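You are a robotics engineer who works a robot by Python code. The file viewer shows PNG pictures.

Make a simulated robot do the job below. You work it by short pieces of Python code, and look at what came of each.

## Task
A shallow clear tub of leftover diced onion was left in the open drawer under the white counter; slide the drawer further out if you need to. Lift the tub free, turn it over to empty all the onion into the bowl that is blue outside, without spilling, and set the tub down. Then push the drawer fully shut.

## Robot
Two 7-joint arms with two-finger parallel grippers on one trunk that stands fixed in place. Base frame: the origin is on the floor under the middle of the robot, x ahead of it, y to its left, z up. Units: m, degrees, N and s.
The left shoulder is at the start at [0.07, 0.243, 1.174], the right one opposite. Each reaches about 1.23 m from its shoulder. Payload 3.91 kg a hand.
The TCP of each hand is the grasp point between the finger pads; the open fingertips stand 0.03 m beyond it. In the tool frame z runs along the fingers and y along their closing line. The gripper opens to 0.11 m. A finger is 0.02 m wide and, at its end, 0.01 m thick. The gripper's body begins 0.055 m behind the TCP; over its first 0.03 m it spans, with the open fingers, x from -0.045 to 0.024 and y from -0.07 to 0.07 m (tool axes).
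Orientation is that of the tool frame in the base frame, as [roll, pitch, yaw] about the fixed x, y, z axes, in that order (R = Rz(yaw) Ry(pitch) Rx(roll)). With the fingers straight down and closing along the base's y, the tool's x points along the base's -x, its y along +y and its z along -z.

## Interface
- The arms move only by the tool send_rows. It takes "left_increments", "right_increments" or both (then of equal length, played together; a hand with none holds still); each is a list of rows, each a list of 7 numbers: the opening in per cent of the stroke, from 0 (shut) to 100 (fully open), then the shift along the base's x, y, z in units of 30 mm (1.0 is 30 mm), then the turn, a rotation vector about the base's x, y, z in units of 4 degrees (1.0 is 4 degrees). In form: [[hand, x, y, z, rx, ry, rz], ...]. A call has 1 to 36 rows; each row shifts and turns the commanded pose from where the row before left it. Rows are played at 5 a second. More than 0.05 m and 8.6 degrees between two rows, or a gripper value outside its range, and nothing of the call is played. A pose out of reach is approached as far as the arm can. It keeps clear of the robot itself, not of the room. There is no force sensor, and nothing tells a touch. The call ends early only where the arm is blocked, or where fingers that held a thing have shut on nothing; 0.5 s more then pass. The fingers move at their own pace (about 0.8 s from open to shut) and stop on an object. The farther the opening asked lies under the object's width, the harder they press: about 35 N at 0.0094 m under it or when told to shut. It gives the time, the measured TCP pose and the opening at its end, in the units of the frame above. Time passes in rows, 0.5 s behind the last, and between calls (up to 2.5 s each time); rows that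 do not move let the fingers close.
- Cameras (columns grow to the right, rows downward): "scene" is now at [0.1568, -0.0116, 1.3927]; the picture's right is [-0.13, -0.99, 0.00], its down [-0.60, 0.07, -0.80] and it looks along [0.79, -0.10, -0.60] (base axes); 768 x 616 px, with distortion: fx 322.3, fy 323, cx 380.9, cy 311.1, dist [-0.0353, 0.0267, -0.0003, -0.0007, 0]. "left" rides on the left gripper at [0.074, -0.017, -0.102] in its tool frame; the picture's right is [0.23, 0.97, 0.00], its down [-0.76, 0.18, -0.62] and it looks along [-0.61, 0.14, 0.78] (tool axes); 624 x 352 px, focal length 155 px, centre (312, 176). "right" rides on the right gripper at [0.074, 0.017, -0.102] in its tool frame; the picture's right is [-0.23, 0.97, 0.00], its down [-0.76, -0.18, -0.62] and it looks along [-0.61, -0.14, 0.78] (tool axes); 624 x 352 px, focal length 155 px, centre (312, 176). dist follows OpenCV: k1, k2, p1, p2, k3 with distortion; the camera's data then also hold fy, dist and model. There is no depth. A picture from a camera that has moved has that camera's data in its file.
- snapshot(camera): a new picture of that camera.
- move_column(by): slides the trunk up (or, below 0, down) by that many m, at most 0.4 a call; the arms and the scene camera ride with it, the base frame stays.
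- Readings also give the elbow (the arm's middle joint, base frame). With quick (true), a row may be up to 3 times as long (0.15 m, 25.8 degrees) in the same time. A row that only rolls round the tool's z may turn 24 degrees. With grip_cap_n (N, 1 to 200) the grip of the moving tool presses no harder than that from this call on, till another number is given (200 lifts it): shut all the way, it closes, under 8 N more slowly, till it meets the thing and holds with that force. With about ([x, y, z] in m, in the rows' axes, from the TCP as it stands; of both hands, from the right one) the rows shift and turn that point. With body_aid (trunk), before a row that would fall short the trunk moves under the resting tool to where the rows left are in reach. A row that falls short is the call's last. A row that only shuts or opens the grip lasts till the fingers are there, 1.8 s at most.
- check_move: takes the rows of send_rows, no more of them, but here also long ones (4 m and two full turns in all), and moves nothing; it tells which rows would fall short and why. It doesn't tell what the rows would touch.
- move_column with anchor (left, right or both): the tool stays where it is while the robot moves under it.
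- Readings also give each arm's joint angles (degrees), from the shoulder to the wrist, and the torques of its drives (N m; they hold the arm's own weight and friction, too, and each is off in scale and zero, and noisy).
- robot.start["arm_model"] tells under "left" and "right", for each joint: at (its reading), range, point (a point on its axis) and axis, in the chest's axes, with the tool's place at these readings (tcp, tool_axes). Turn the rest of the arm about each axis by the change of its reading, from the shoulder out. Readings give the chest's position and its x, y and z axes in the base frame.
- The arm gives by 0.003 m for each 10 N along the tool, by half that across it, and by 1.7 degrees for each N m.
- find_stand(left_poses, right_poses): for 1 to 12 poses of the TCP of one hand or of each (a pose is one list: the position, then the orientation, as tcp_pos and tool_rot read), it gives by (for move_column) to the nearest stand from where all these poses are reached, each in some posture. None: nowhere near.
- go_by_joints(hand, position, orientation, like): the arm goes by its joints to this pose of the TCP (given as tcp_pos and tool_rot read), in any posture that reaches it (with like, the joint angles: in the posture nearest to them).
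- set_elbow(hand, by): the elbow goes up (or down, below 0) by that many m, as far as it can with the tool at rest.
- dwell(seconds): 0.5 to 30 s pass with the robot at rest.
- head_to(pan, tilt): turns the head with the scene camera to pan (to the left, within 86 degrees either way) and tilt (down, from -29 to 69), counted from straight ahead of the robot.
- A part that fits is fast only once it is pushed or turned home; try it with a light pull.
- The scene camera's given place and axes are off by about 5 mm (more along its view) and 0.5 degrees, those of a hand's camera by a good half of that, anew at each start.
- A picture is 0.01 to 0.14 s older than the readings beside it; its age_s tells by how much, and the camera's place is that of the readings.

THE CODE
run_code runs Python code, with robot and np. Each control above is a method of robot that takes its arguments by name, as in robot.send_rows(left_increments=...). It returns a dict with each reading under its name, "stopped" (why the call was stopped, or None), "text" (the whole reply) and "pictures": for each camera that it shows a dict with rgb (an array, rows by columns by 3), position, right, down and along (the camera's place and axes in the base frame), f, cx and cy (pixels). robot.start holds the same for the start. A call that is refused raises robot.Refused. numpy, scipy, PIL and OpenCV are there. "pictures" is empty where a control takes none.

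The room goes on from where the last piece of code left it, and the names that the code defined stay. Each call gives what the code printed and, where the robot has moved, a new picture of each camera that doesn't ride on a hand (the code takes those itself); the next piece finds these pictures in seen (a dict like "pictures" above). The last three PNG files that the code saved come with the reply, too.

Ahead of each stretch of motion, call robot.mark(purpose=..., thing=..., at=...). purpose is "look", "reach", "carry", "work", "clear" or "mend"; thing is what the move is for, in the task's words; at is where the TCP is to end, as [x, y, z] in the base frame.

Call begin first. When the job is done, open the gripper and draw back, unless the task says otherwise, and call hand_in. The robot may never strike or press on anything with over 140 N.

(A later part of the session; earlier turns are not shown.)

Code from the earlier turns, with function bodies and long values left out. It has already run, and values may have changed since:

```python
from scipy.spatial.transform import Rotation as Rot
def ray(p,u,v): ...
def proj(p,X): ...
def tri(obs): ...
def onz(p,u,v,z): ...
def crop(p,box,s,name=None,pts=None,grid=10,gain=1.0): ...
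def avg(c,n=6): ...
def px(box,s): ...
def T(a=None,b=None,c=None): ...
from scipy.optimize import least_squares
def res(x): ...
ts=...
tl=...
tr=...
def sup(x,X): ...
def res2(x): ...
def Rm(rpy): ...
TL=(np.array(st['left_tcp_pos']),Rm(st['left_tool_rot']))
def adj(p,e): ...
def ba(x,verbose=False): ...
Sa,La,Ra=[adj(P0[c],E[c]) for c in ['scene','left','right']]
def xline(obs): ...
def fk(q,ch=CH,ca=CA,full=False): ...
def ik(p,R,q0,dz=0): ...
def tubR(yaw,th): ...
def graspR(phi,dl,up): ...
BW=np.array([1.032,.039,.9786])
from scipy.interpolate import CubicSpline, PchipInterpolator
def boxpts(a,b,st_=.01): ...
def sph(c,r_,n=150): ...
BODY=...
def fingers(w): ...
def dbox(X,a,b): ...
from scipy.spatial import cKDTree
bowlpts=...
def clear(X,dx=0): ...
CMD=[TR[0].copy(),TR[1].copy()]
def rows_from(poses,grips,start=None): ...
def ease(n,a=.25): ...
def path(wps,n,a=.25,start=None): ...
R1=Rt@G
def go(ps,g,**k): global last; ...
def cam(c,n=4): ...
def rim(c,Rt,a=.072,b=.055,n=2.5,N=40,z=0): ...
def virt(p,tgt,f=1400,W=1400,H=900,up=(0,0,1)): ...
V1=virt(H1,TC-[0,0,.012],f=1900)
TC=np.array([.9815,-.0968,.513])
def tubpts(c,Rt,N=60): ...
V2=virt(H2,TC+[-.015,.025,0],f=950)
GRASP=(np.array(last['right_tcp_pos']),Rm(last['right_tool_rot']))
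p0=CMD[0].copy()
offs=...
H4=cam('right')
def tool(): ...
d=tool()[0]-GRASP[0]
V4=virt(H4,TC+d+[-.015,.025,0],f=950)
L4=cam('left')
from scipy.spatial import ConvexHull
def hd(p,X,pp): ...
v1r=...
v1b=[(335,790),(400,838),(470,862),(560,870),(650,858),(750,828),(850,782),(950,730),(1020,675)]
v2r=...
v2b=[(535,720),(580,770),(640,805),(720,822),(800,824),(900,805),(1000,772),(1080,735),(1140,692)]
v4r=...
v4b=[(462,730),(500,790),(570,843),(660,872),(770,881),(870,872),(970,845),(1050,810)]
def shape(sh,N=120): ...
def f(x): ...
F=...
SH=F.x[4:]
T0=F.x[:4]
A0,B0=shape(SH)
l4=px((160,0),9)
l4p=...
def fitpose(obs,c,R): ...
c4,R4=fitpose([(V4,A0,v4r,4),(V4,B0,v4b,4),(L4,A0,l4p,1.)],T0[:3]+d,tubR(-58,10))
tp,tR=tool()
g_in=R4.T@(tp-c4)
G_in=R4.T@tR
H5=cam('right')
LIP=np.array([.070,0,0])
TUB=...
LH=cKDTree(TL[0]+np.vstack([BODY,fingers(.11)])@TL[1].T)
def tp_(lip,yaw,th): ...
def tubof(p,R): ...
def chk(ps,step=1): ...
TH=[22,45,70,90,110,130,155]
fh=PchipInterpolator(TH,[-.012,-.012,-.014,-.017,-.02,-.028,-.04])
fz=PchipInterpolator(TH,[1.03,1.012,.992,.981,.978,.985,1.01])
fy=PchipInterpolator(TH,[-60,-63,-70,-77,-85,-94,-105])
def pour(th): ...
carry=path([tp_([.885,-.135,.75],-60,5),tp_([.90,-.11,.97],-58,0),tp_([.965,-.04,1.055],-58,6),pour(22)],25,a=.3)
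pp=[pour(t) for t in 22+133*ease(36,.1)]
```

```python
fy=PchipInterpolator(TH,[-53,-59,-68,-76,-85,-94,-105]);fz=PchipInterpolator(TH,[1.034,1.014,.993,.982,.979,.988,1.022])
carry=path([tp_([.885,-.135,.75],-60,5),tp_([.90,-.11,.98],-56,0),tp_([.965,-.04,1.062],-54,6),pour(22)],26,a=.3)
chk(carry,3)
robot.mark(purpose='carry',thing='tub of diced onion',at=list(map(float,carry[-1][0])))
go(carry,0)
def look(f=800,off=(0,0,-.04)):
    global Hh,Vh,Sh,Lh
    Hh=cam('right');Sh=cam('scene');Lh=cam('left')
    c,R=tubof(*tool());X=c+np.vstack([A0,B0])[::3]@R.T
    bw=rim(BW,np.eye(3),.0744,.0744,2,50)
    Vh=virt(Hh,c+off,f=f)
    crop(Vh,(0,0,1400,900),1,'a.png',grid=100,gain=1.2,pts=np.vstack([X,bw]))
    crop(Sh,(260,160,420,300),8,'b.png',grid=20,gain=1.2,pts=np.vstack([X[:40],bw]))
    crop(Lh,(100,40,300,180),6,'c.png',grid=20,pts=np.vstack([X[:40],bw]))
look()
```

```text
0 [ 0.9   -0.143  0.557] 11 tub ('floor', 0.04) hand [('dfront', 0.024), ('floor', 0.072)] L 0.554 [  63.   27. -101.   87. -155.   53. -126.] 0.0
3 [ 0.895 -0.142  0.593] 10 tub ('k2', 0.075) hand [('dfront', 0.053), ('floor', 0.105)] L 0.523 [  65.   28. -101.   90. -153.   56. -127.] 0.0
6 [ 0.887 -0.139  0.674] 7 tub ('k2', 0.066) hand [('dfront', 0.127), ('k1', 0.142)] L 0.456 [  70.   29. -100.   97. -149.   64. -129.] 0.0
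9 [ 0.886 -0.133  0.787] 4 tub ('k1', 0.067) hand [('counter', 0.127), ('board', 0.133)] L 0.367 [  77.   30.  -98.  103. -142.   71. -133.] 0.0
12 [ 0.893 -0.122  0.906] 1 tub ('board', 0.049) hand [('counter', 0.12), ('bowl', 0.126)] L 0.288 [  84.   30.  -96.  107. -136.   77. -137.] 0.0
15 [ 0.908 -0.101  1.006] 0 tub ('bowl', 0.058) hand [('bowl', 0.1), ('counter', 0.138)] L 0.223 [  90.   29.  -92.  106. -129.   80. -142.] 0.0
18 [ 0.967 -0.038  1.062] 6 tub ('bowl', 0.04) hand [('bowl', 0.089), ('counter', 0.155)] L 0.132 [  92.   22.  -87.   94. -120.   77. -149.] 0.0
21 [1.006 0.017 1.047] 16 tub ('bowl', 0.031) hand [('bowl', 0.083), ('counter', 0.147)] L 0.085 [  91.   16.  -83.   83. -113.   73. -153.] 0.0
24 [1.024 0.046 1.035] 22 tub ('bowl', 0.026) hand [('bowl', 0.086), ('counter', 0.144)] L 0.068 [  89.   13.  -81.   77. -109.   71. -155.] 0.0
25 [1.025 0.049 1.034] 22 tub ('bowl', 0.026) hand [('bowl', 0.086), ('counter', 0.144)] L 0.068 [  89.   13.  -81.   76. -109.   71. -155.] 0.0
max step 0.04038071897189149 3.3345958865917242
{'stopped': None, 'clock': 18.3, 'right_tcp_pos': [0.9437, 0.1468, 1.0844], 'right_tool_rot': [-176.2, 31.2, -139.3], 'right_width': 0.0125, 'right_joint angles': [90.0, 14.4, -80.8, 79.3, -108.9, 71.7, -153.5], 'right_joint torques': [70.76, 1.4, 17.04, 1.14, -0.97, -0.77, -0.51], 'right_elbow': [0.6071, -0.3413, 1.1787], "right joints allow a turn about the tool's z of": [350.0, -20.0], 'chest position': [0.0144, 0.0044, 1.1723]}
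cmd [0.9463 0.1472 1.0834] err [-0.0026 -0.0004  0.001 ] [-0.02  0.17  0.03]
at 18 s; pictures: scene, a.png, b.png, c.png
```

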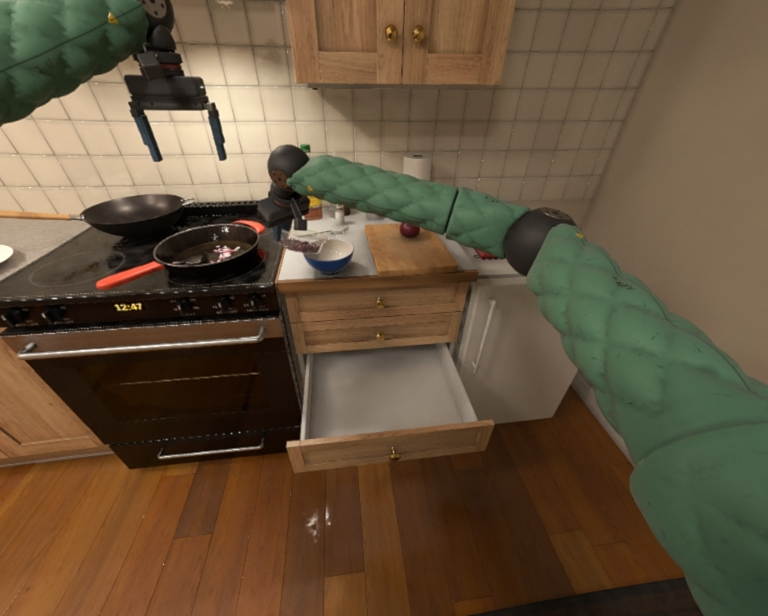

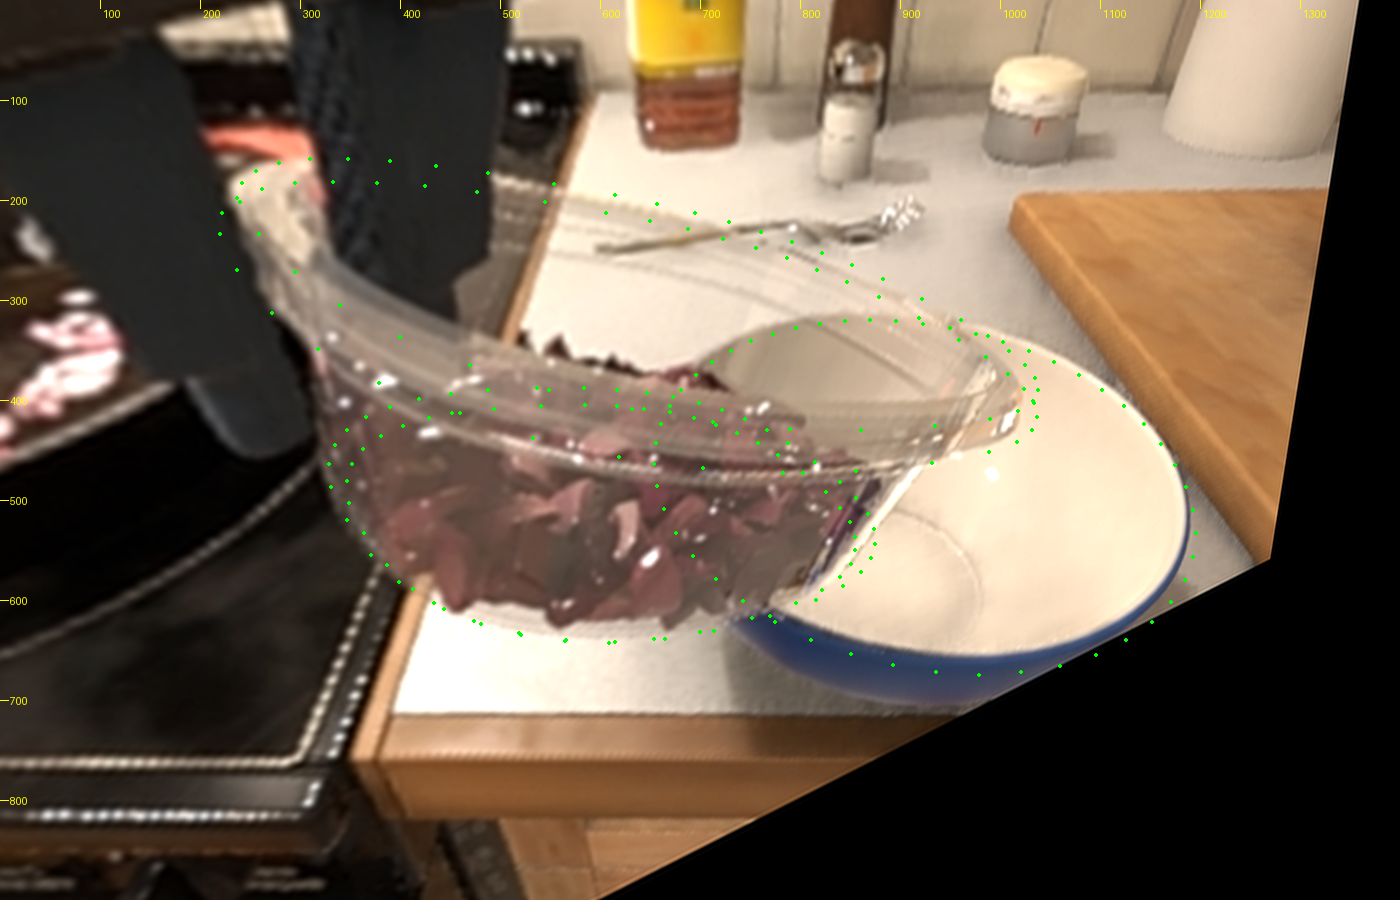

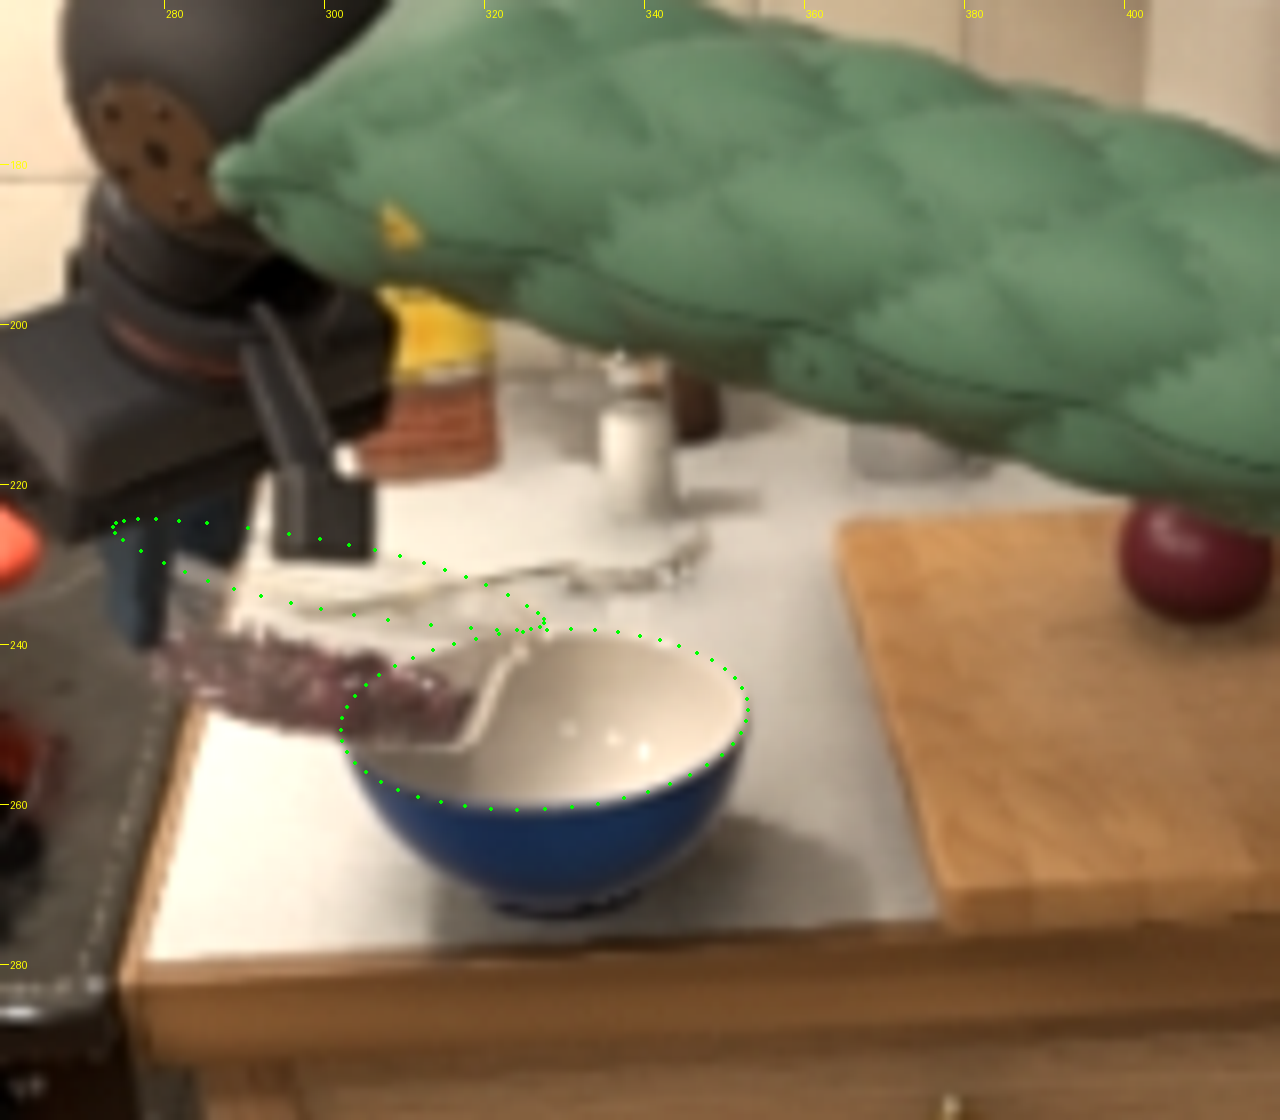

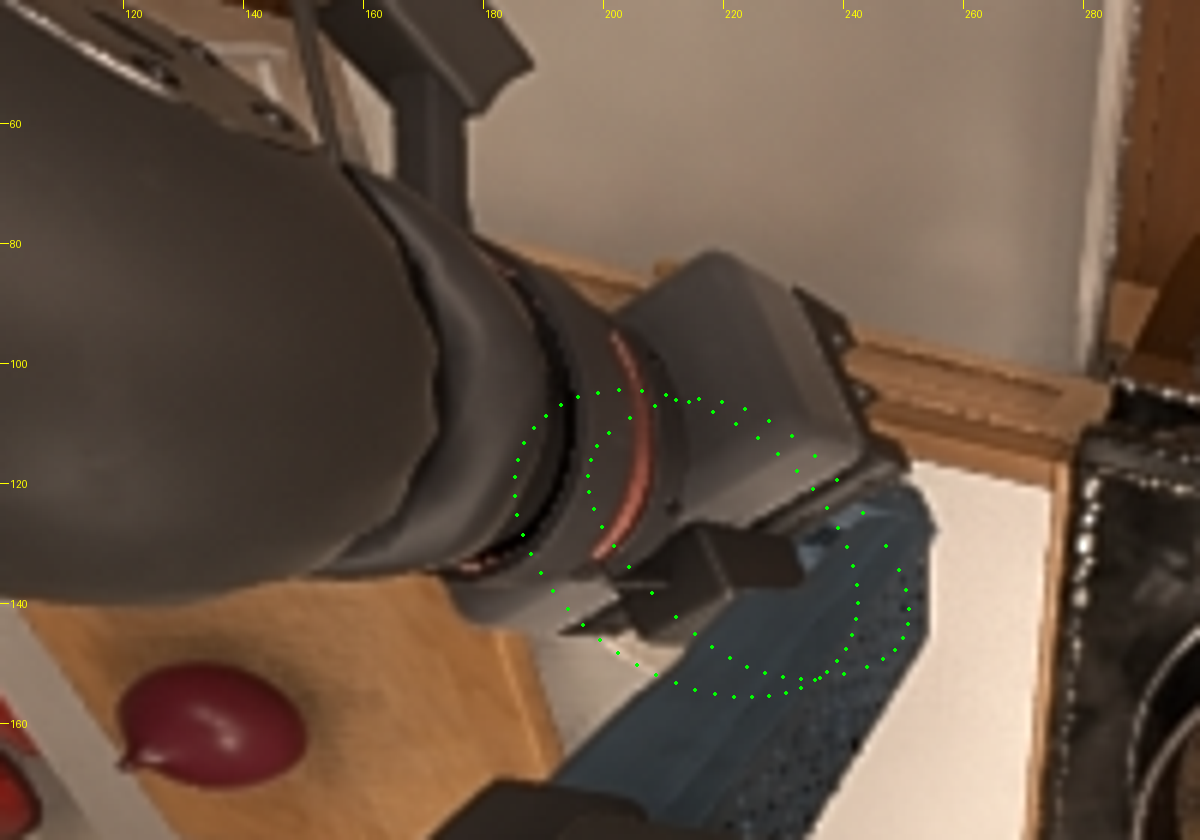

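```python
BW=np.array([1.034,.039,.980])
bowlpts=bowlpts+[.002,0,.0014];BT=cKDTree(bowlpts)
pp=[pour(t) for t in 22+98*ease(36,.08)]
chk(pp,7)
print(robot.check_move(right_increments=rows_from(pp,0))['text'])
robot.mark(purpose='work',thing='empty the onion into the blue bowl',at=list(map(float,pp[-1][0])))
go(pp,0)
look(f=700,off=(0,0,-.03))
```

```text
0 [1.027 0.049 1.034] 23 tub ('bowl', 0.024) hand [('bowl', 0.085), ('counter', 0.144)] L 0.069 [  89.   13.  -81.   76. -108.   71. -156.] 0.0
7 [1.028 0.049 1.017] 41 tub ('bowl', 0.02) hand [('bowl', 0.096), ('counter', 0.161)] L 0.087 [  86.   14.  -73.   71.  -98.   69. -154.] 0.0
14 [1.028 0.051 0.999] 62 tub ('bowl', 0.017) hand [('bowl', 0.102), ('counter', 0.173)] L 0.136 [  81.   15.  -65.   67.  -89.   63. -151.] 0.0
21 [1.029 0.054 0.985] 83 tub ('bowl', 0.019) hand [('bowl', 0.096), ('counter', 0.166)] L 0.186 [  75.   17.  -56.   67.  -82.   55. -146.] 0.0
28 [1.031 0.058 0.979] 104 tub ('bowl', 0.029) hand [('bowl', 0.068), ('board', 0.129)] L 0.246 [  66.   20.  -48.   71.  -77.   42. -142.] 0.0
35 [1.034 0.062 0.982] 120 tub ('bowl', 0.033) hand [('bowl', 0.047), ('board', 0.091)] L 0.284 [  58.   19.  -41.   75.  -73.   30. -142.] 0.0
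max step 0.006628783000683492 3.2544017843445086
every row is in reach
{'stopped': None, 'clock': 26.4, 'right_tcp_pos': [1.0297, -0.0051, 1.0995], 'right_tool_rot': [85.4, -0.8, 148.8], 'right_width': 0.0119, 'right_joint angles': [57.5, 21.0, -40.9, 78.0, -74.8, 29.6, -139.3], 'right_joint torques': [66.16, 2.95, 12.2, 9.32, 0.24, -1.18, -0.6], 'right_elbow': [0.5164, -0.4138, 0.9233], "right joints allow a turn about the tool's z of": [360.0, -30.0], 'chest position': [0.0145, 0.0029, 1.1717]}
cmd [ 1.0311 -0.004   1.0997] err [-0.0014 -0.0011 -0.0002] [-0.32 -0.03 -0.15]
at 26 s; pictures: scene, a.png, b.png, c.png
```

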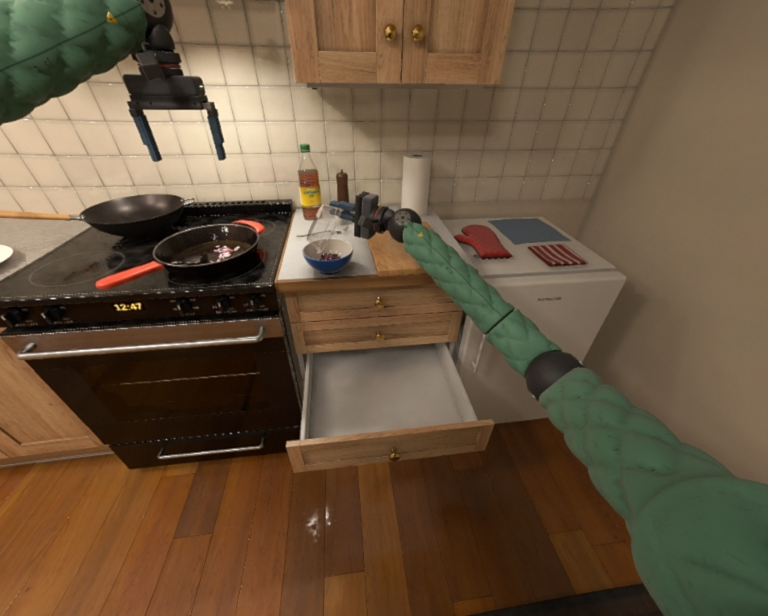

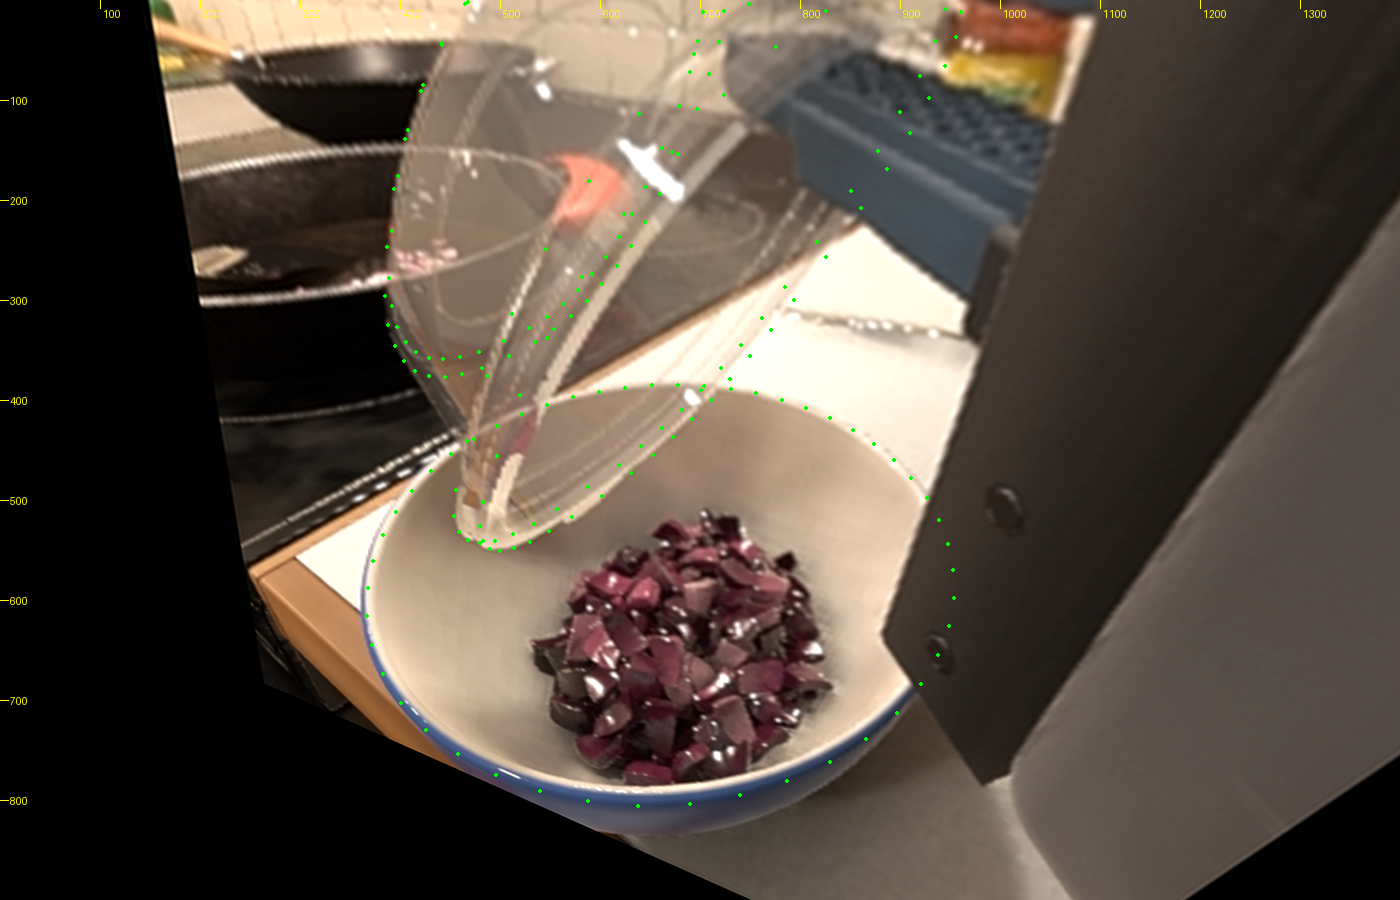

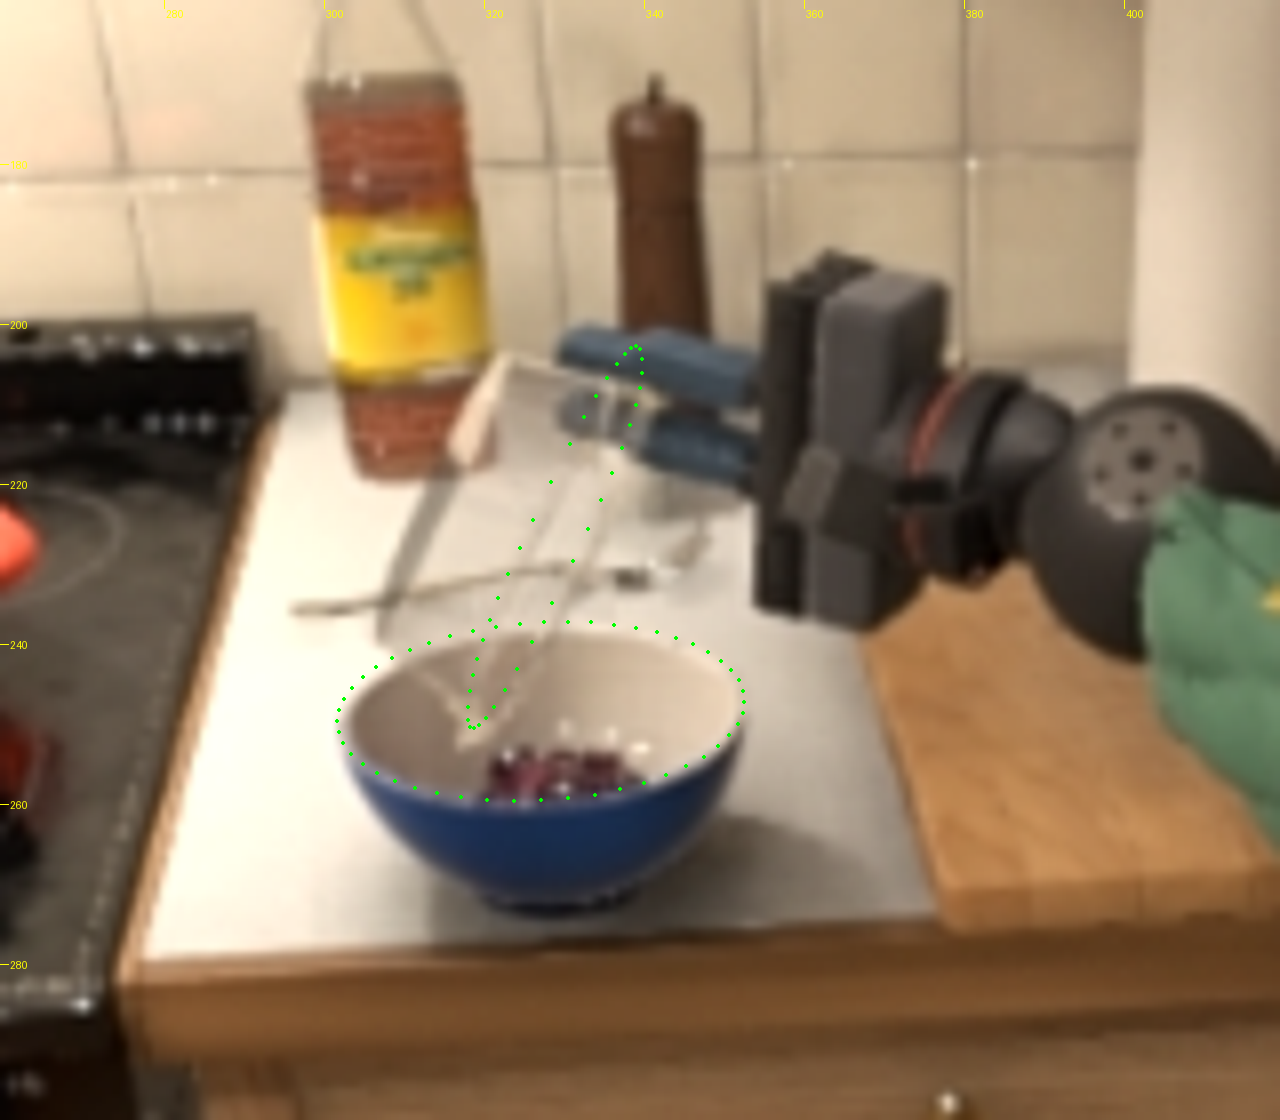

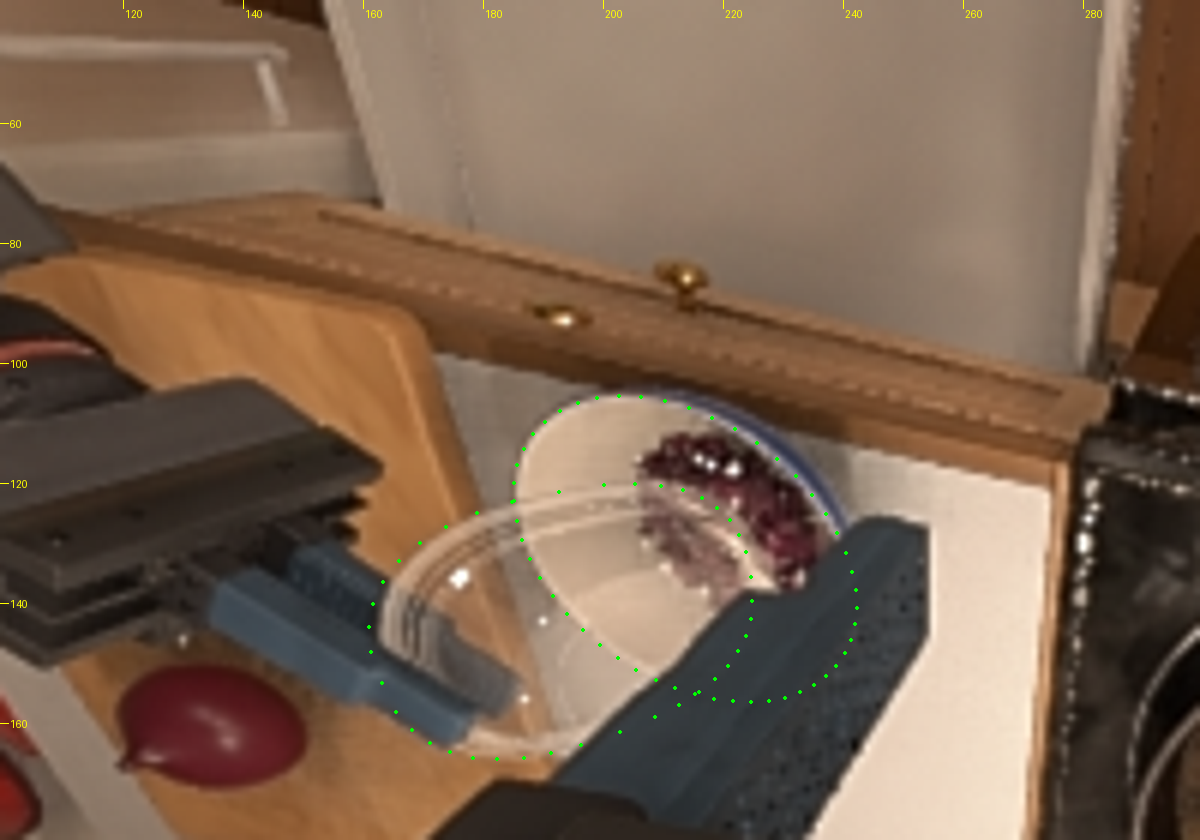

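```python
pp=[pour(t) for t in 120+33*ease(8,.25)]
chk(pp,2)
cm=robot.check_move(right_increments=rows_from(pp,0))['text'];print(cm)
assert 'every row' in cm
robot.mark(purpose='work',thing='turn the tub over above the blue bowl',at=list(map(float,pp[-1][0])))
go(pp,0)
look(f=700,off=(0,0,-.01))
crop(Vh,(0,0,1400,900),1,'a.png',grid=100,gain=1.1)
```

```text
0 [1.034 0.063 0.983] 121 tub ('bowl', 0.033) hand [('bowl', 0.046), ('board', 0.088)] L 0.286 [  57.   19.  -39.   75.  -73.   30. -142.] 0.0
2 [1.036 0.067 0.989] 131 tub ('bowl', 0.035) hand [('bowl', 0.035), ('board', 0.064)] L 0.298 [  51.   17.  -33.   77.  -71.   24. -145.] 0.0
4 [1.039 0.072 1.001] 142 tub ('bowl', 0.04) hand [('bowl', 0.024), ('board', 0.042)] L 0.307 [  45.   11.  -24.   79.  -67.   20. -153.] 0.0
6 [1.043 0.076 1.016] 152 tub ('bowl', 0.05) hand [('bowl', 0.016), ('board', 0.031)] L 0.309 [  40.    2.  -14.   80.  -63.   20. -163.] 0.0
7 [1.044 0.077 1.018] 153 tub ('bowl', 0.051) hand [('bowl', 0.015), ('board', 0.031)] L 0.309 [  39.    1.  -13.   80.  -63.   21. -164.] 0.0
max step 0.00908942936365033 6.023380108352525
every row is in reach
{'stopped': None, 'clock': 28.5, 'right_tcp_pos': [1.0093, -0.0388, 1.0806], 'right_tool_rot': [56.1, -17.4, 138.8], 'right_width': 0.0119, 'right_joint angles': [38.5, 2.4, -14.1, 83.0, -63.2, 18.8, -162.8], 'right_joint torques': [57.25, -0.73, 1.48, 12.97, -0.11, -0.29, -0.35], 'right_elbow': [0.4362, -0.2555, 0.7722], "right joints allow a turn about the tool's z of": [360.0, -10.0], 'chest position': [0.0128, 0.0039, 1.1733]}
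cmd [ 1.011  -0.0387  1.081 ] err [-0.0017 -0.0001 -0.0004] [-0.06  0.03 -0.33]
at 28 s; pictures: scene, b.png, c.png, a.png
```

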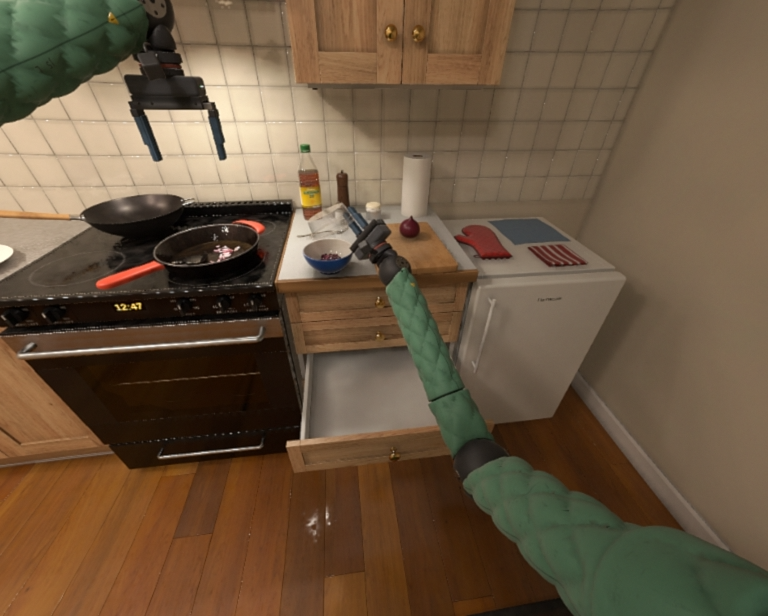

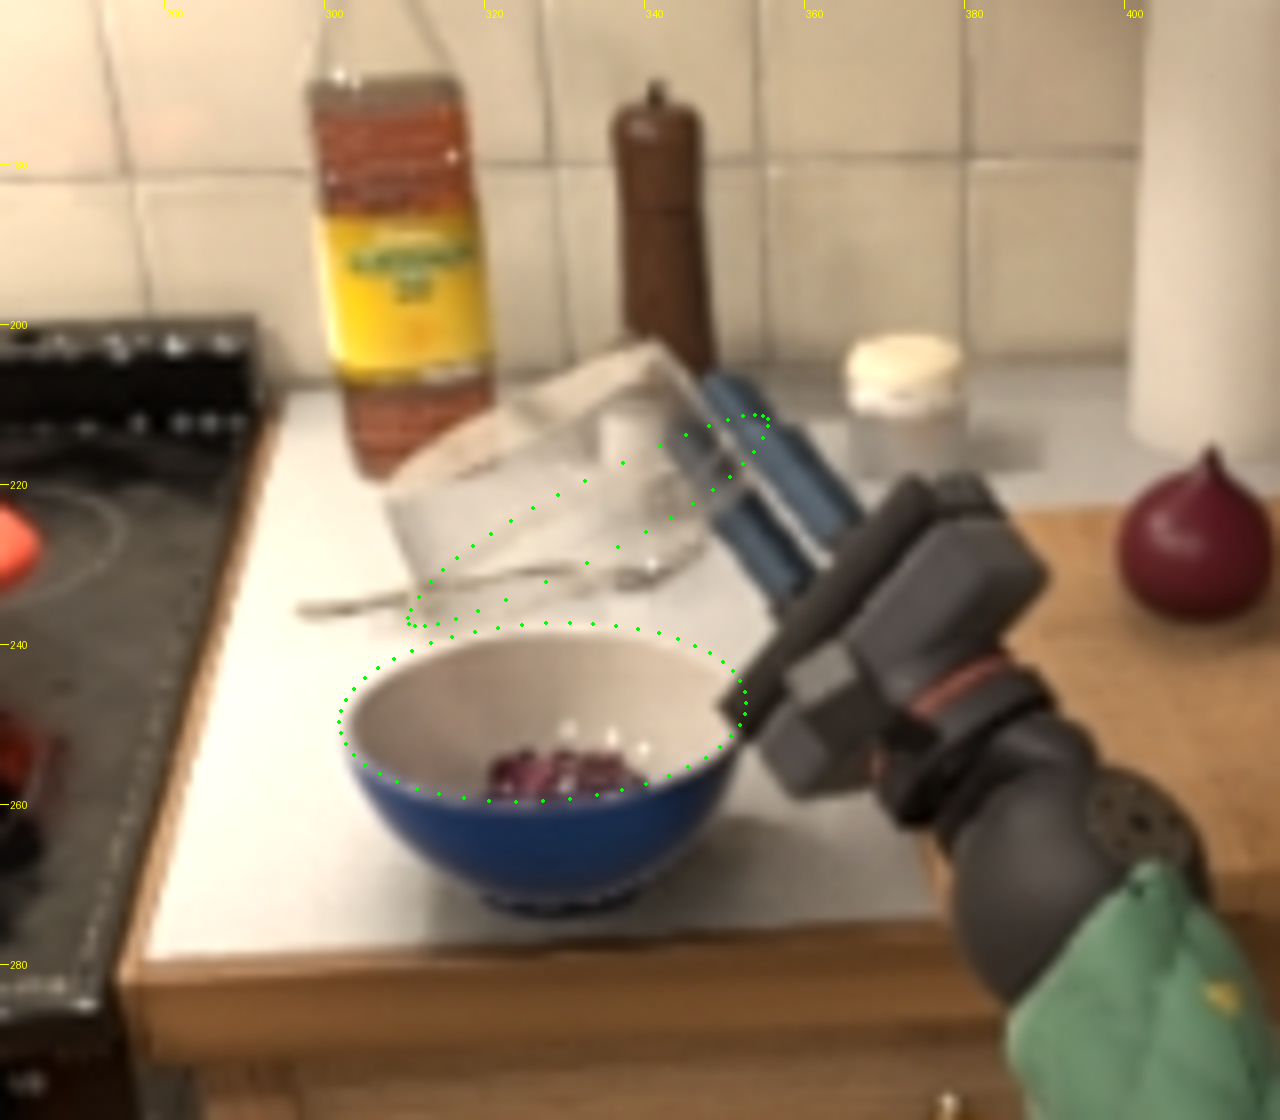

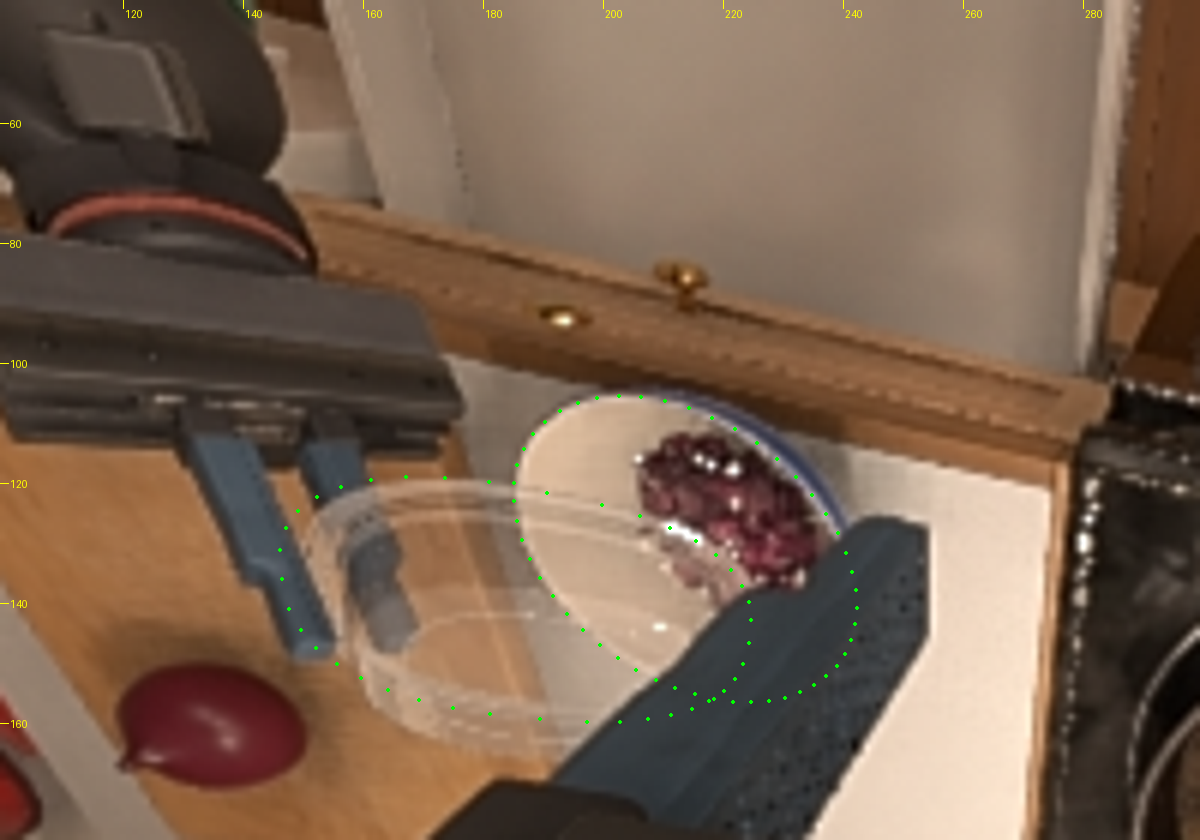

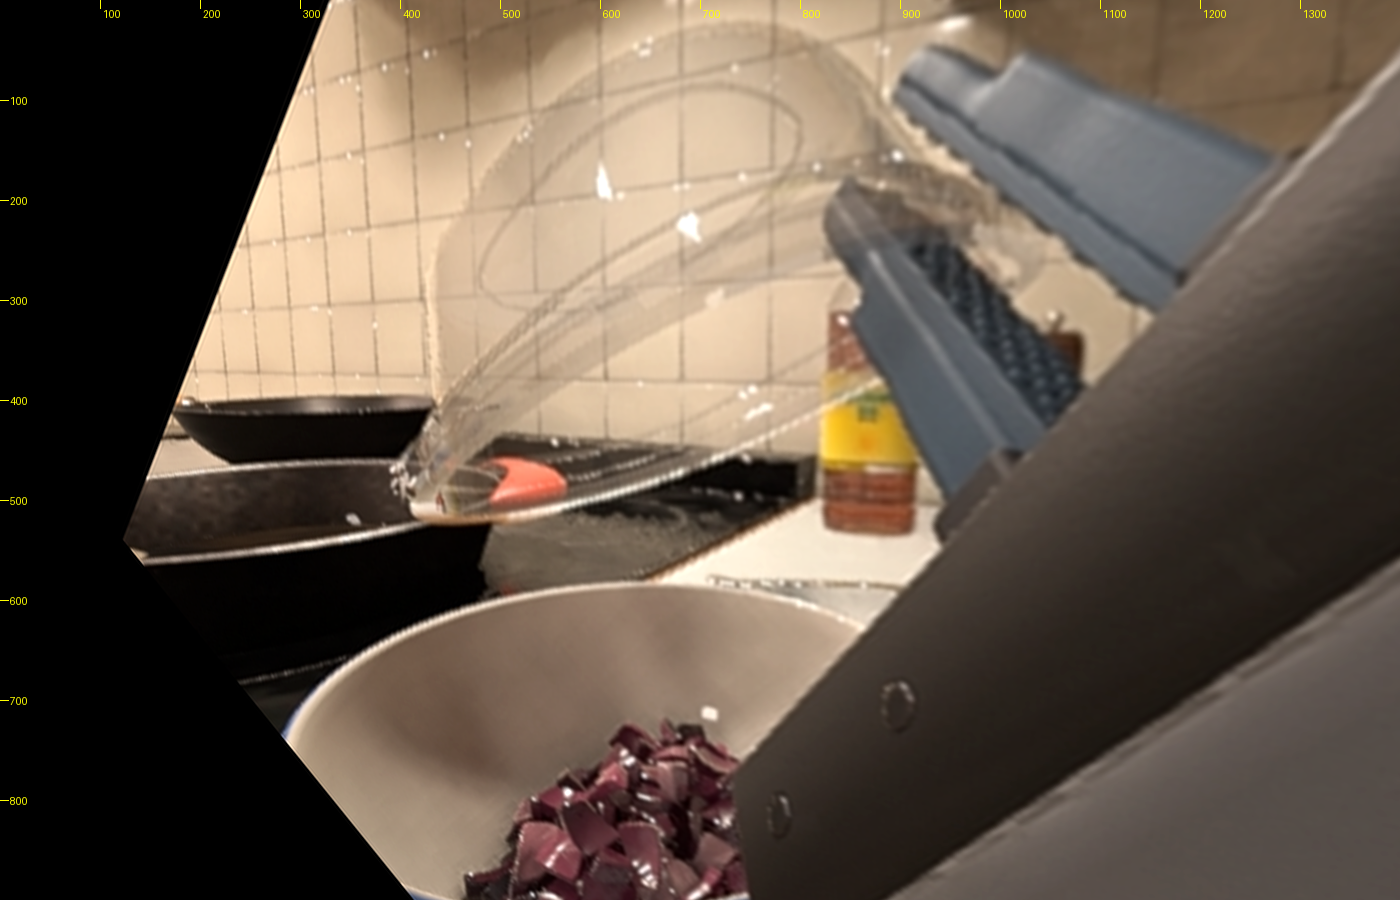

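```python
Rp=tubR(-68,0);cp=np.array([1.058,-.222,.929+.0466]);pl=cp+Rp@g_in
k=np.clip(ease(30,.18),0,1)
U=[0,.2,.42,.65,.88,1]
th_=PchipInterpolator(U,[153,118,79,38,3,0]);yw_=PchipInterpolator(U,[float(fy(153)),-91,-80,-72,-68,-68])
po_=PchipInterpolator(U,np.array([CMD[0],[1.014,-.06,1.13],[1.018,-.095,1.148],[1.024,-.135,1.105],pl+[0,.002,.045],pl+[.002,0,.017]]))
back=[(po_(u),tubR(float(yw_(u)),float(th_(u)))@G_in) for u in k]
chk(back,2)
cm=robot.check_move(right_increments=rows_from(back,0))['text'];print(cm)
mt=min(min(clear(c+TUB@R.T).values()) for c,R in [tubof(*b) for b in back]);mh=min(min(clear(p+BODY@R.T).values()) for p,R in back);print(mt,mh)
assert 'every row' in cm and mt>.014 and mh>.014
robot.mark(purpose='carry',thing='set the empty tub down',at=list(map(float,pl)))
go(back,0)
look(f=800,off=(0,0,-.02))
crop(Vh,(0,0,1400,900),1,'c.png',grid=100,gain=1.1)
crop(Sh,(270,180,480,300),6,'b.png',grid=20,gain=1.1)
```

```text
0 [1.043 0.076 1.018] 152 tub ('bowl', 0.051) hand [('bowl', 0.016), ('board', 0.032)] L 0.309 [  39.    2.  -14.   80.  -63.   20. -164.] 0.0
2 [1.038 0.068 1.017] 147 tub ('bowl', 0.054) hand [('bowl', 0.031), ('board', 0.043)] L 0.308 [  42.    8.  -20.   81.  -65.   19. -156.] 0.0
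4 [1.028 0.049 1.015] 137 tub ('bowl', 0.054) hand [('bowl', 0.06), ('board', 0.073)] L 0.306 [  49.   18.  -31.   82.  -70.   19. -144.] 0.0
6 [1.02  0.014 1.011] 122 tub ('bowl', 0.044) hand [('bowl', 0.095), ('board', 0.114)] L 0.303 [  56.   24.  -39.   81.  -75.   28. -136.] 0.0
8 [ 1.017 -0.027  1.008] 108 tub ('bowl', 0.028) hand [('bowl', 0.127), ('board', 0.141)] L 0.307 [  63.   28.  -45.   79.  -78.   38. -136.] 0.0
10 [ 1.019 -0.074  1.01 ] 94 tub ('bowl', 0.043) hand [('bowl', 0.138), ('board', 0.161)] L 0.315 [  69.   29.  -49.   76.  -80.   49. -138.] 0.0
12 [ 1.026 -0.121  1.015] 79 tub ('bowl', 0.057) hand [('bowl', 0.142), ('board', 0.18)] L 0.317 [  75.   30.  -54.   74.  -84.   58. -143.] 0.0
14 [ 1.037 -0.167  1.019] 65 tub ('board', 0.084) hand [('bowl', 0.141), ('board', 0.176)] L 0.318 [  79.   30.  -59.   73.  -89.   65. -148.] 0.0
16 [ 1.05  -0.208  1.02 ] 50 tub ('board', 0.074) hand [('bowl', 0.135), ('board', 0.157)] L 0.326 [  82.   30.  -64.   73.  -95.   69. -152.] 0.0
18 [ 1.062 -0.241  1.023] 36 tub ('board', 0.067) hand [('bowl', 0.121), ('board', 0.138)] L 0.332 [  84.   31.  -70.   74. -103.   72. -156.] 0.0
20 [ 1.074 -0.266  1.025] 21 tub ('board', 0.059) hand [('board', 0.11), ('bowl', 0.112)] L 0.324 [  86.   31.  -76.   76. -112.   73. -158.] 0.0
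22 [ 1.082 -0.281  1.021] 8 tub ('board', 0.049) hand [('board', 0.073), ('counter', 0.093)] L 0.319 [  86.   31.  -82.   78. -122.   73. -159.] 0.0
24 [ 1.085 -0.286  1.009] 2 tub ('board', 0.034) hand [('board', 0.047), ('counter', 0.067)] L 0.317 [  86.   31.  -84.   79. -127.   73. -158.] 0.0
26 [ 1.086 -0.287  0.999] 0 tub ('board', 0.023) hand [('board', 0.033), ('counter', 0.053)] L 0.319 [  85.   30.  -85.   79. -129.   73. -158.] 0.0
28 [ 1.086 -0.287  0.993] 0 tub ('board', 0.018) hand [('board', 0.026), ('counter', 0.046)] L 0.32 [  85.   30.  -86.   79. -129.   72. -158.] 0.0
29 [ 1.086 -0.287  0.993] 0 tub ('board', 0.017) hand [('board', 0.026), ('counter', 0.046)] L 0.32 [  85.   30.  -86.   79. -129.   72. -158.] 0.0
max step 0.01806589516284182 7.735149221160765
every row is in reach
0.017 0.016
{'stopped': None, 'clock': 34.8, 'right_tcp_pos': [1.0304, -0.165, 0.9918], 'right_tool_rot': [-150.9, 27.7, -141.9], 'right_width': 0.0119, 'right_joint angles': [84.8, 31.9, -84.3, 81.8, -130.6, 73.8, -156.7], 'right_joint torques': [67.08, 1.13, 18.24, 0.92, -0.93, -0.47, -0.65], 'right_elbow': [0.5469, -0.495, 1.1334], "right joints allow a turn about the tool's z of": [350.0, -20.0], 'chest position': [0.0134, 0.0022, 1.174]}
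cmd [ 1.0325 -0.1627  0.9912] err [-0.0021 -0.0023  0.0006] [-0.05 -0.32 -0.15]
at 35 s; pictures: scene, a.png, c.png, b.png
```

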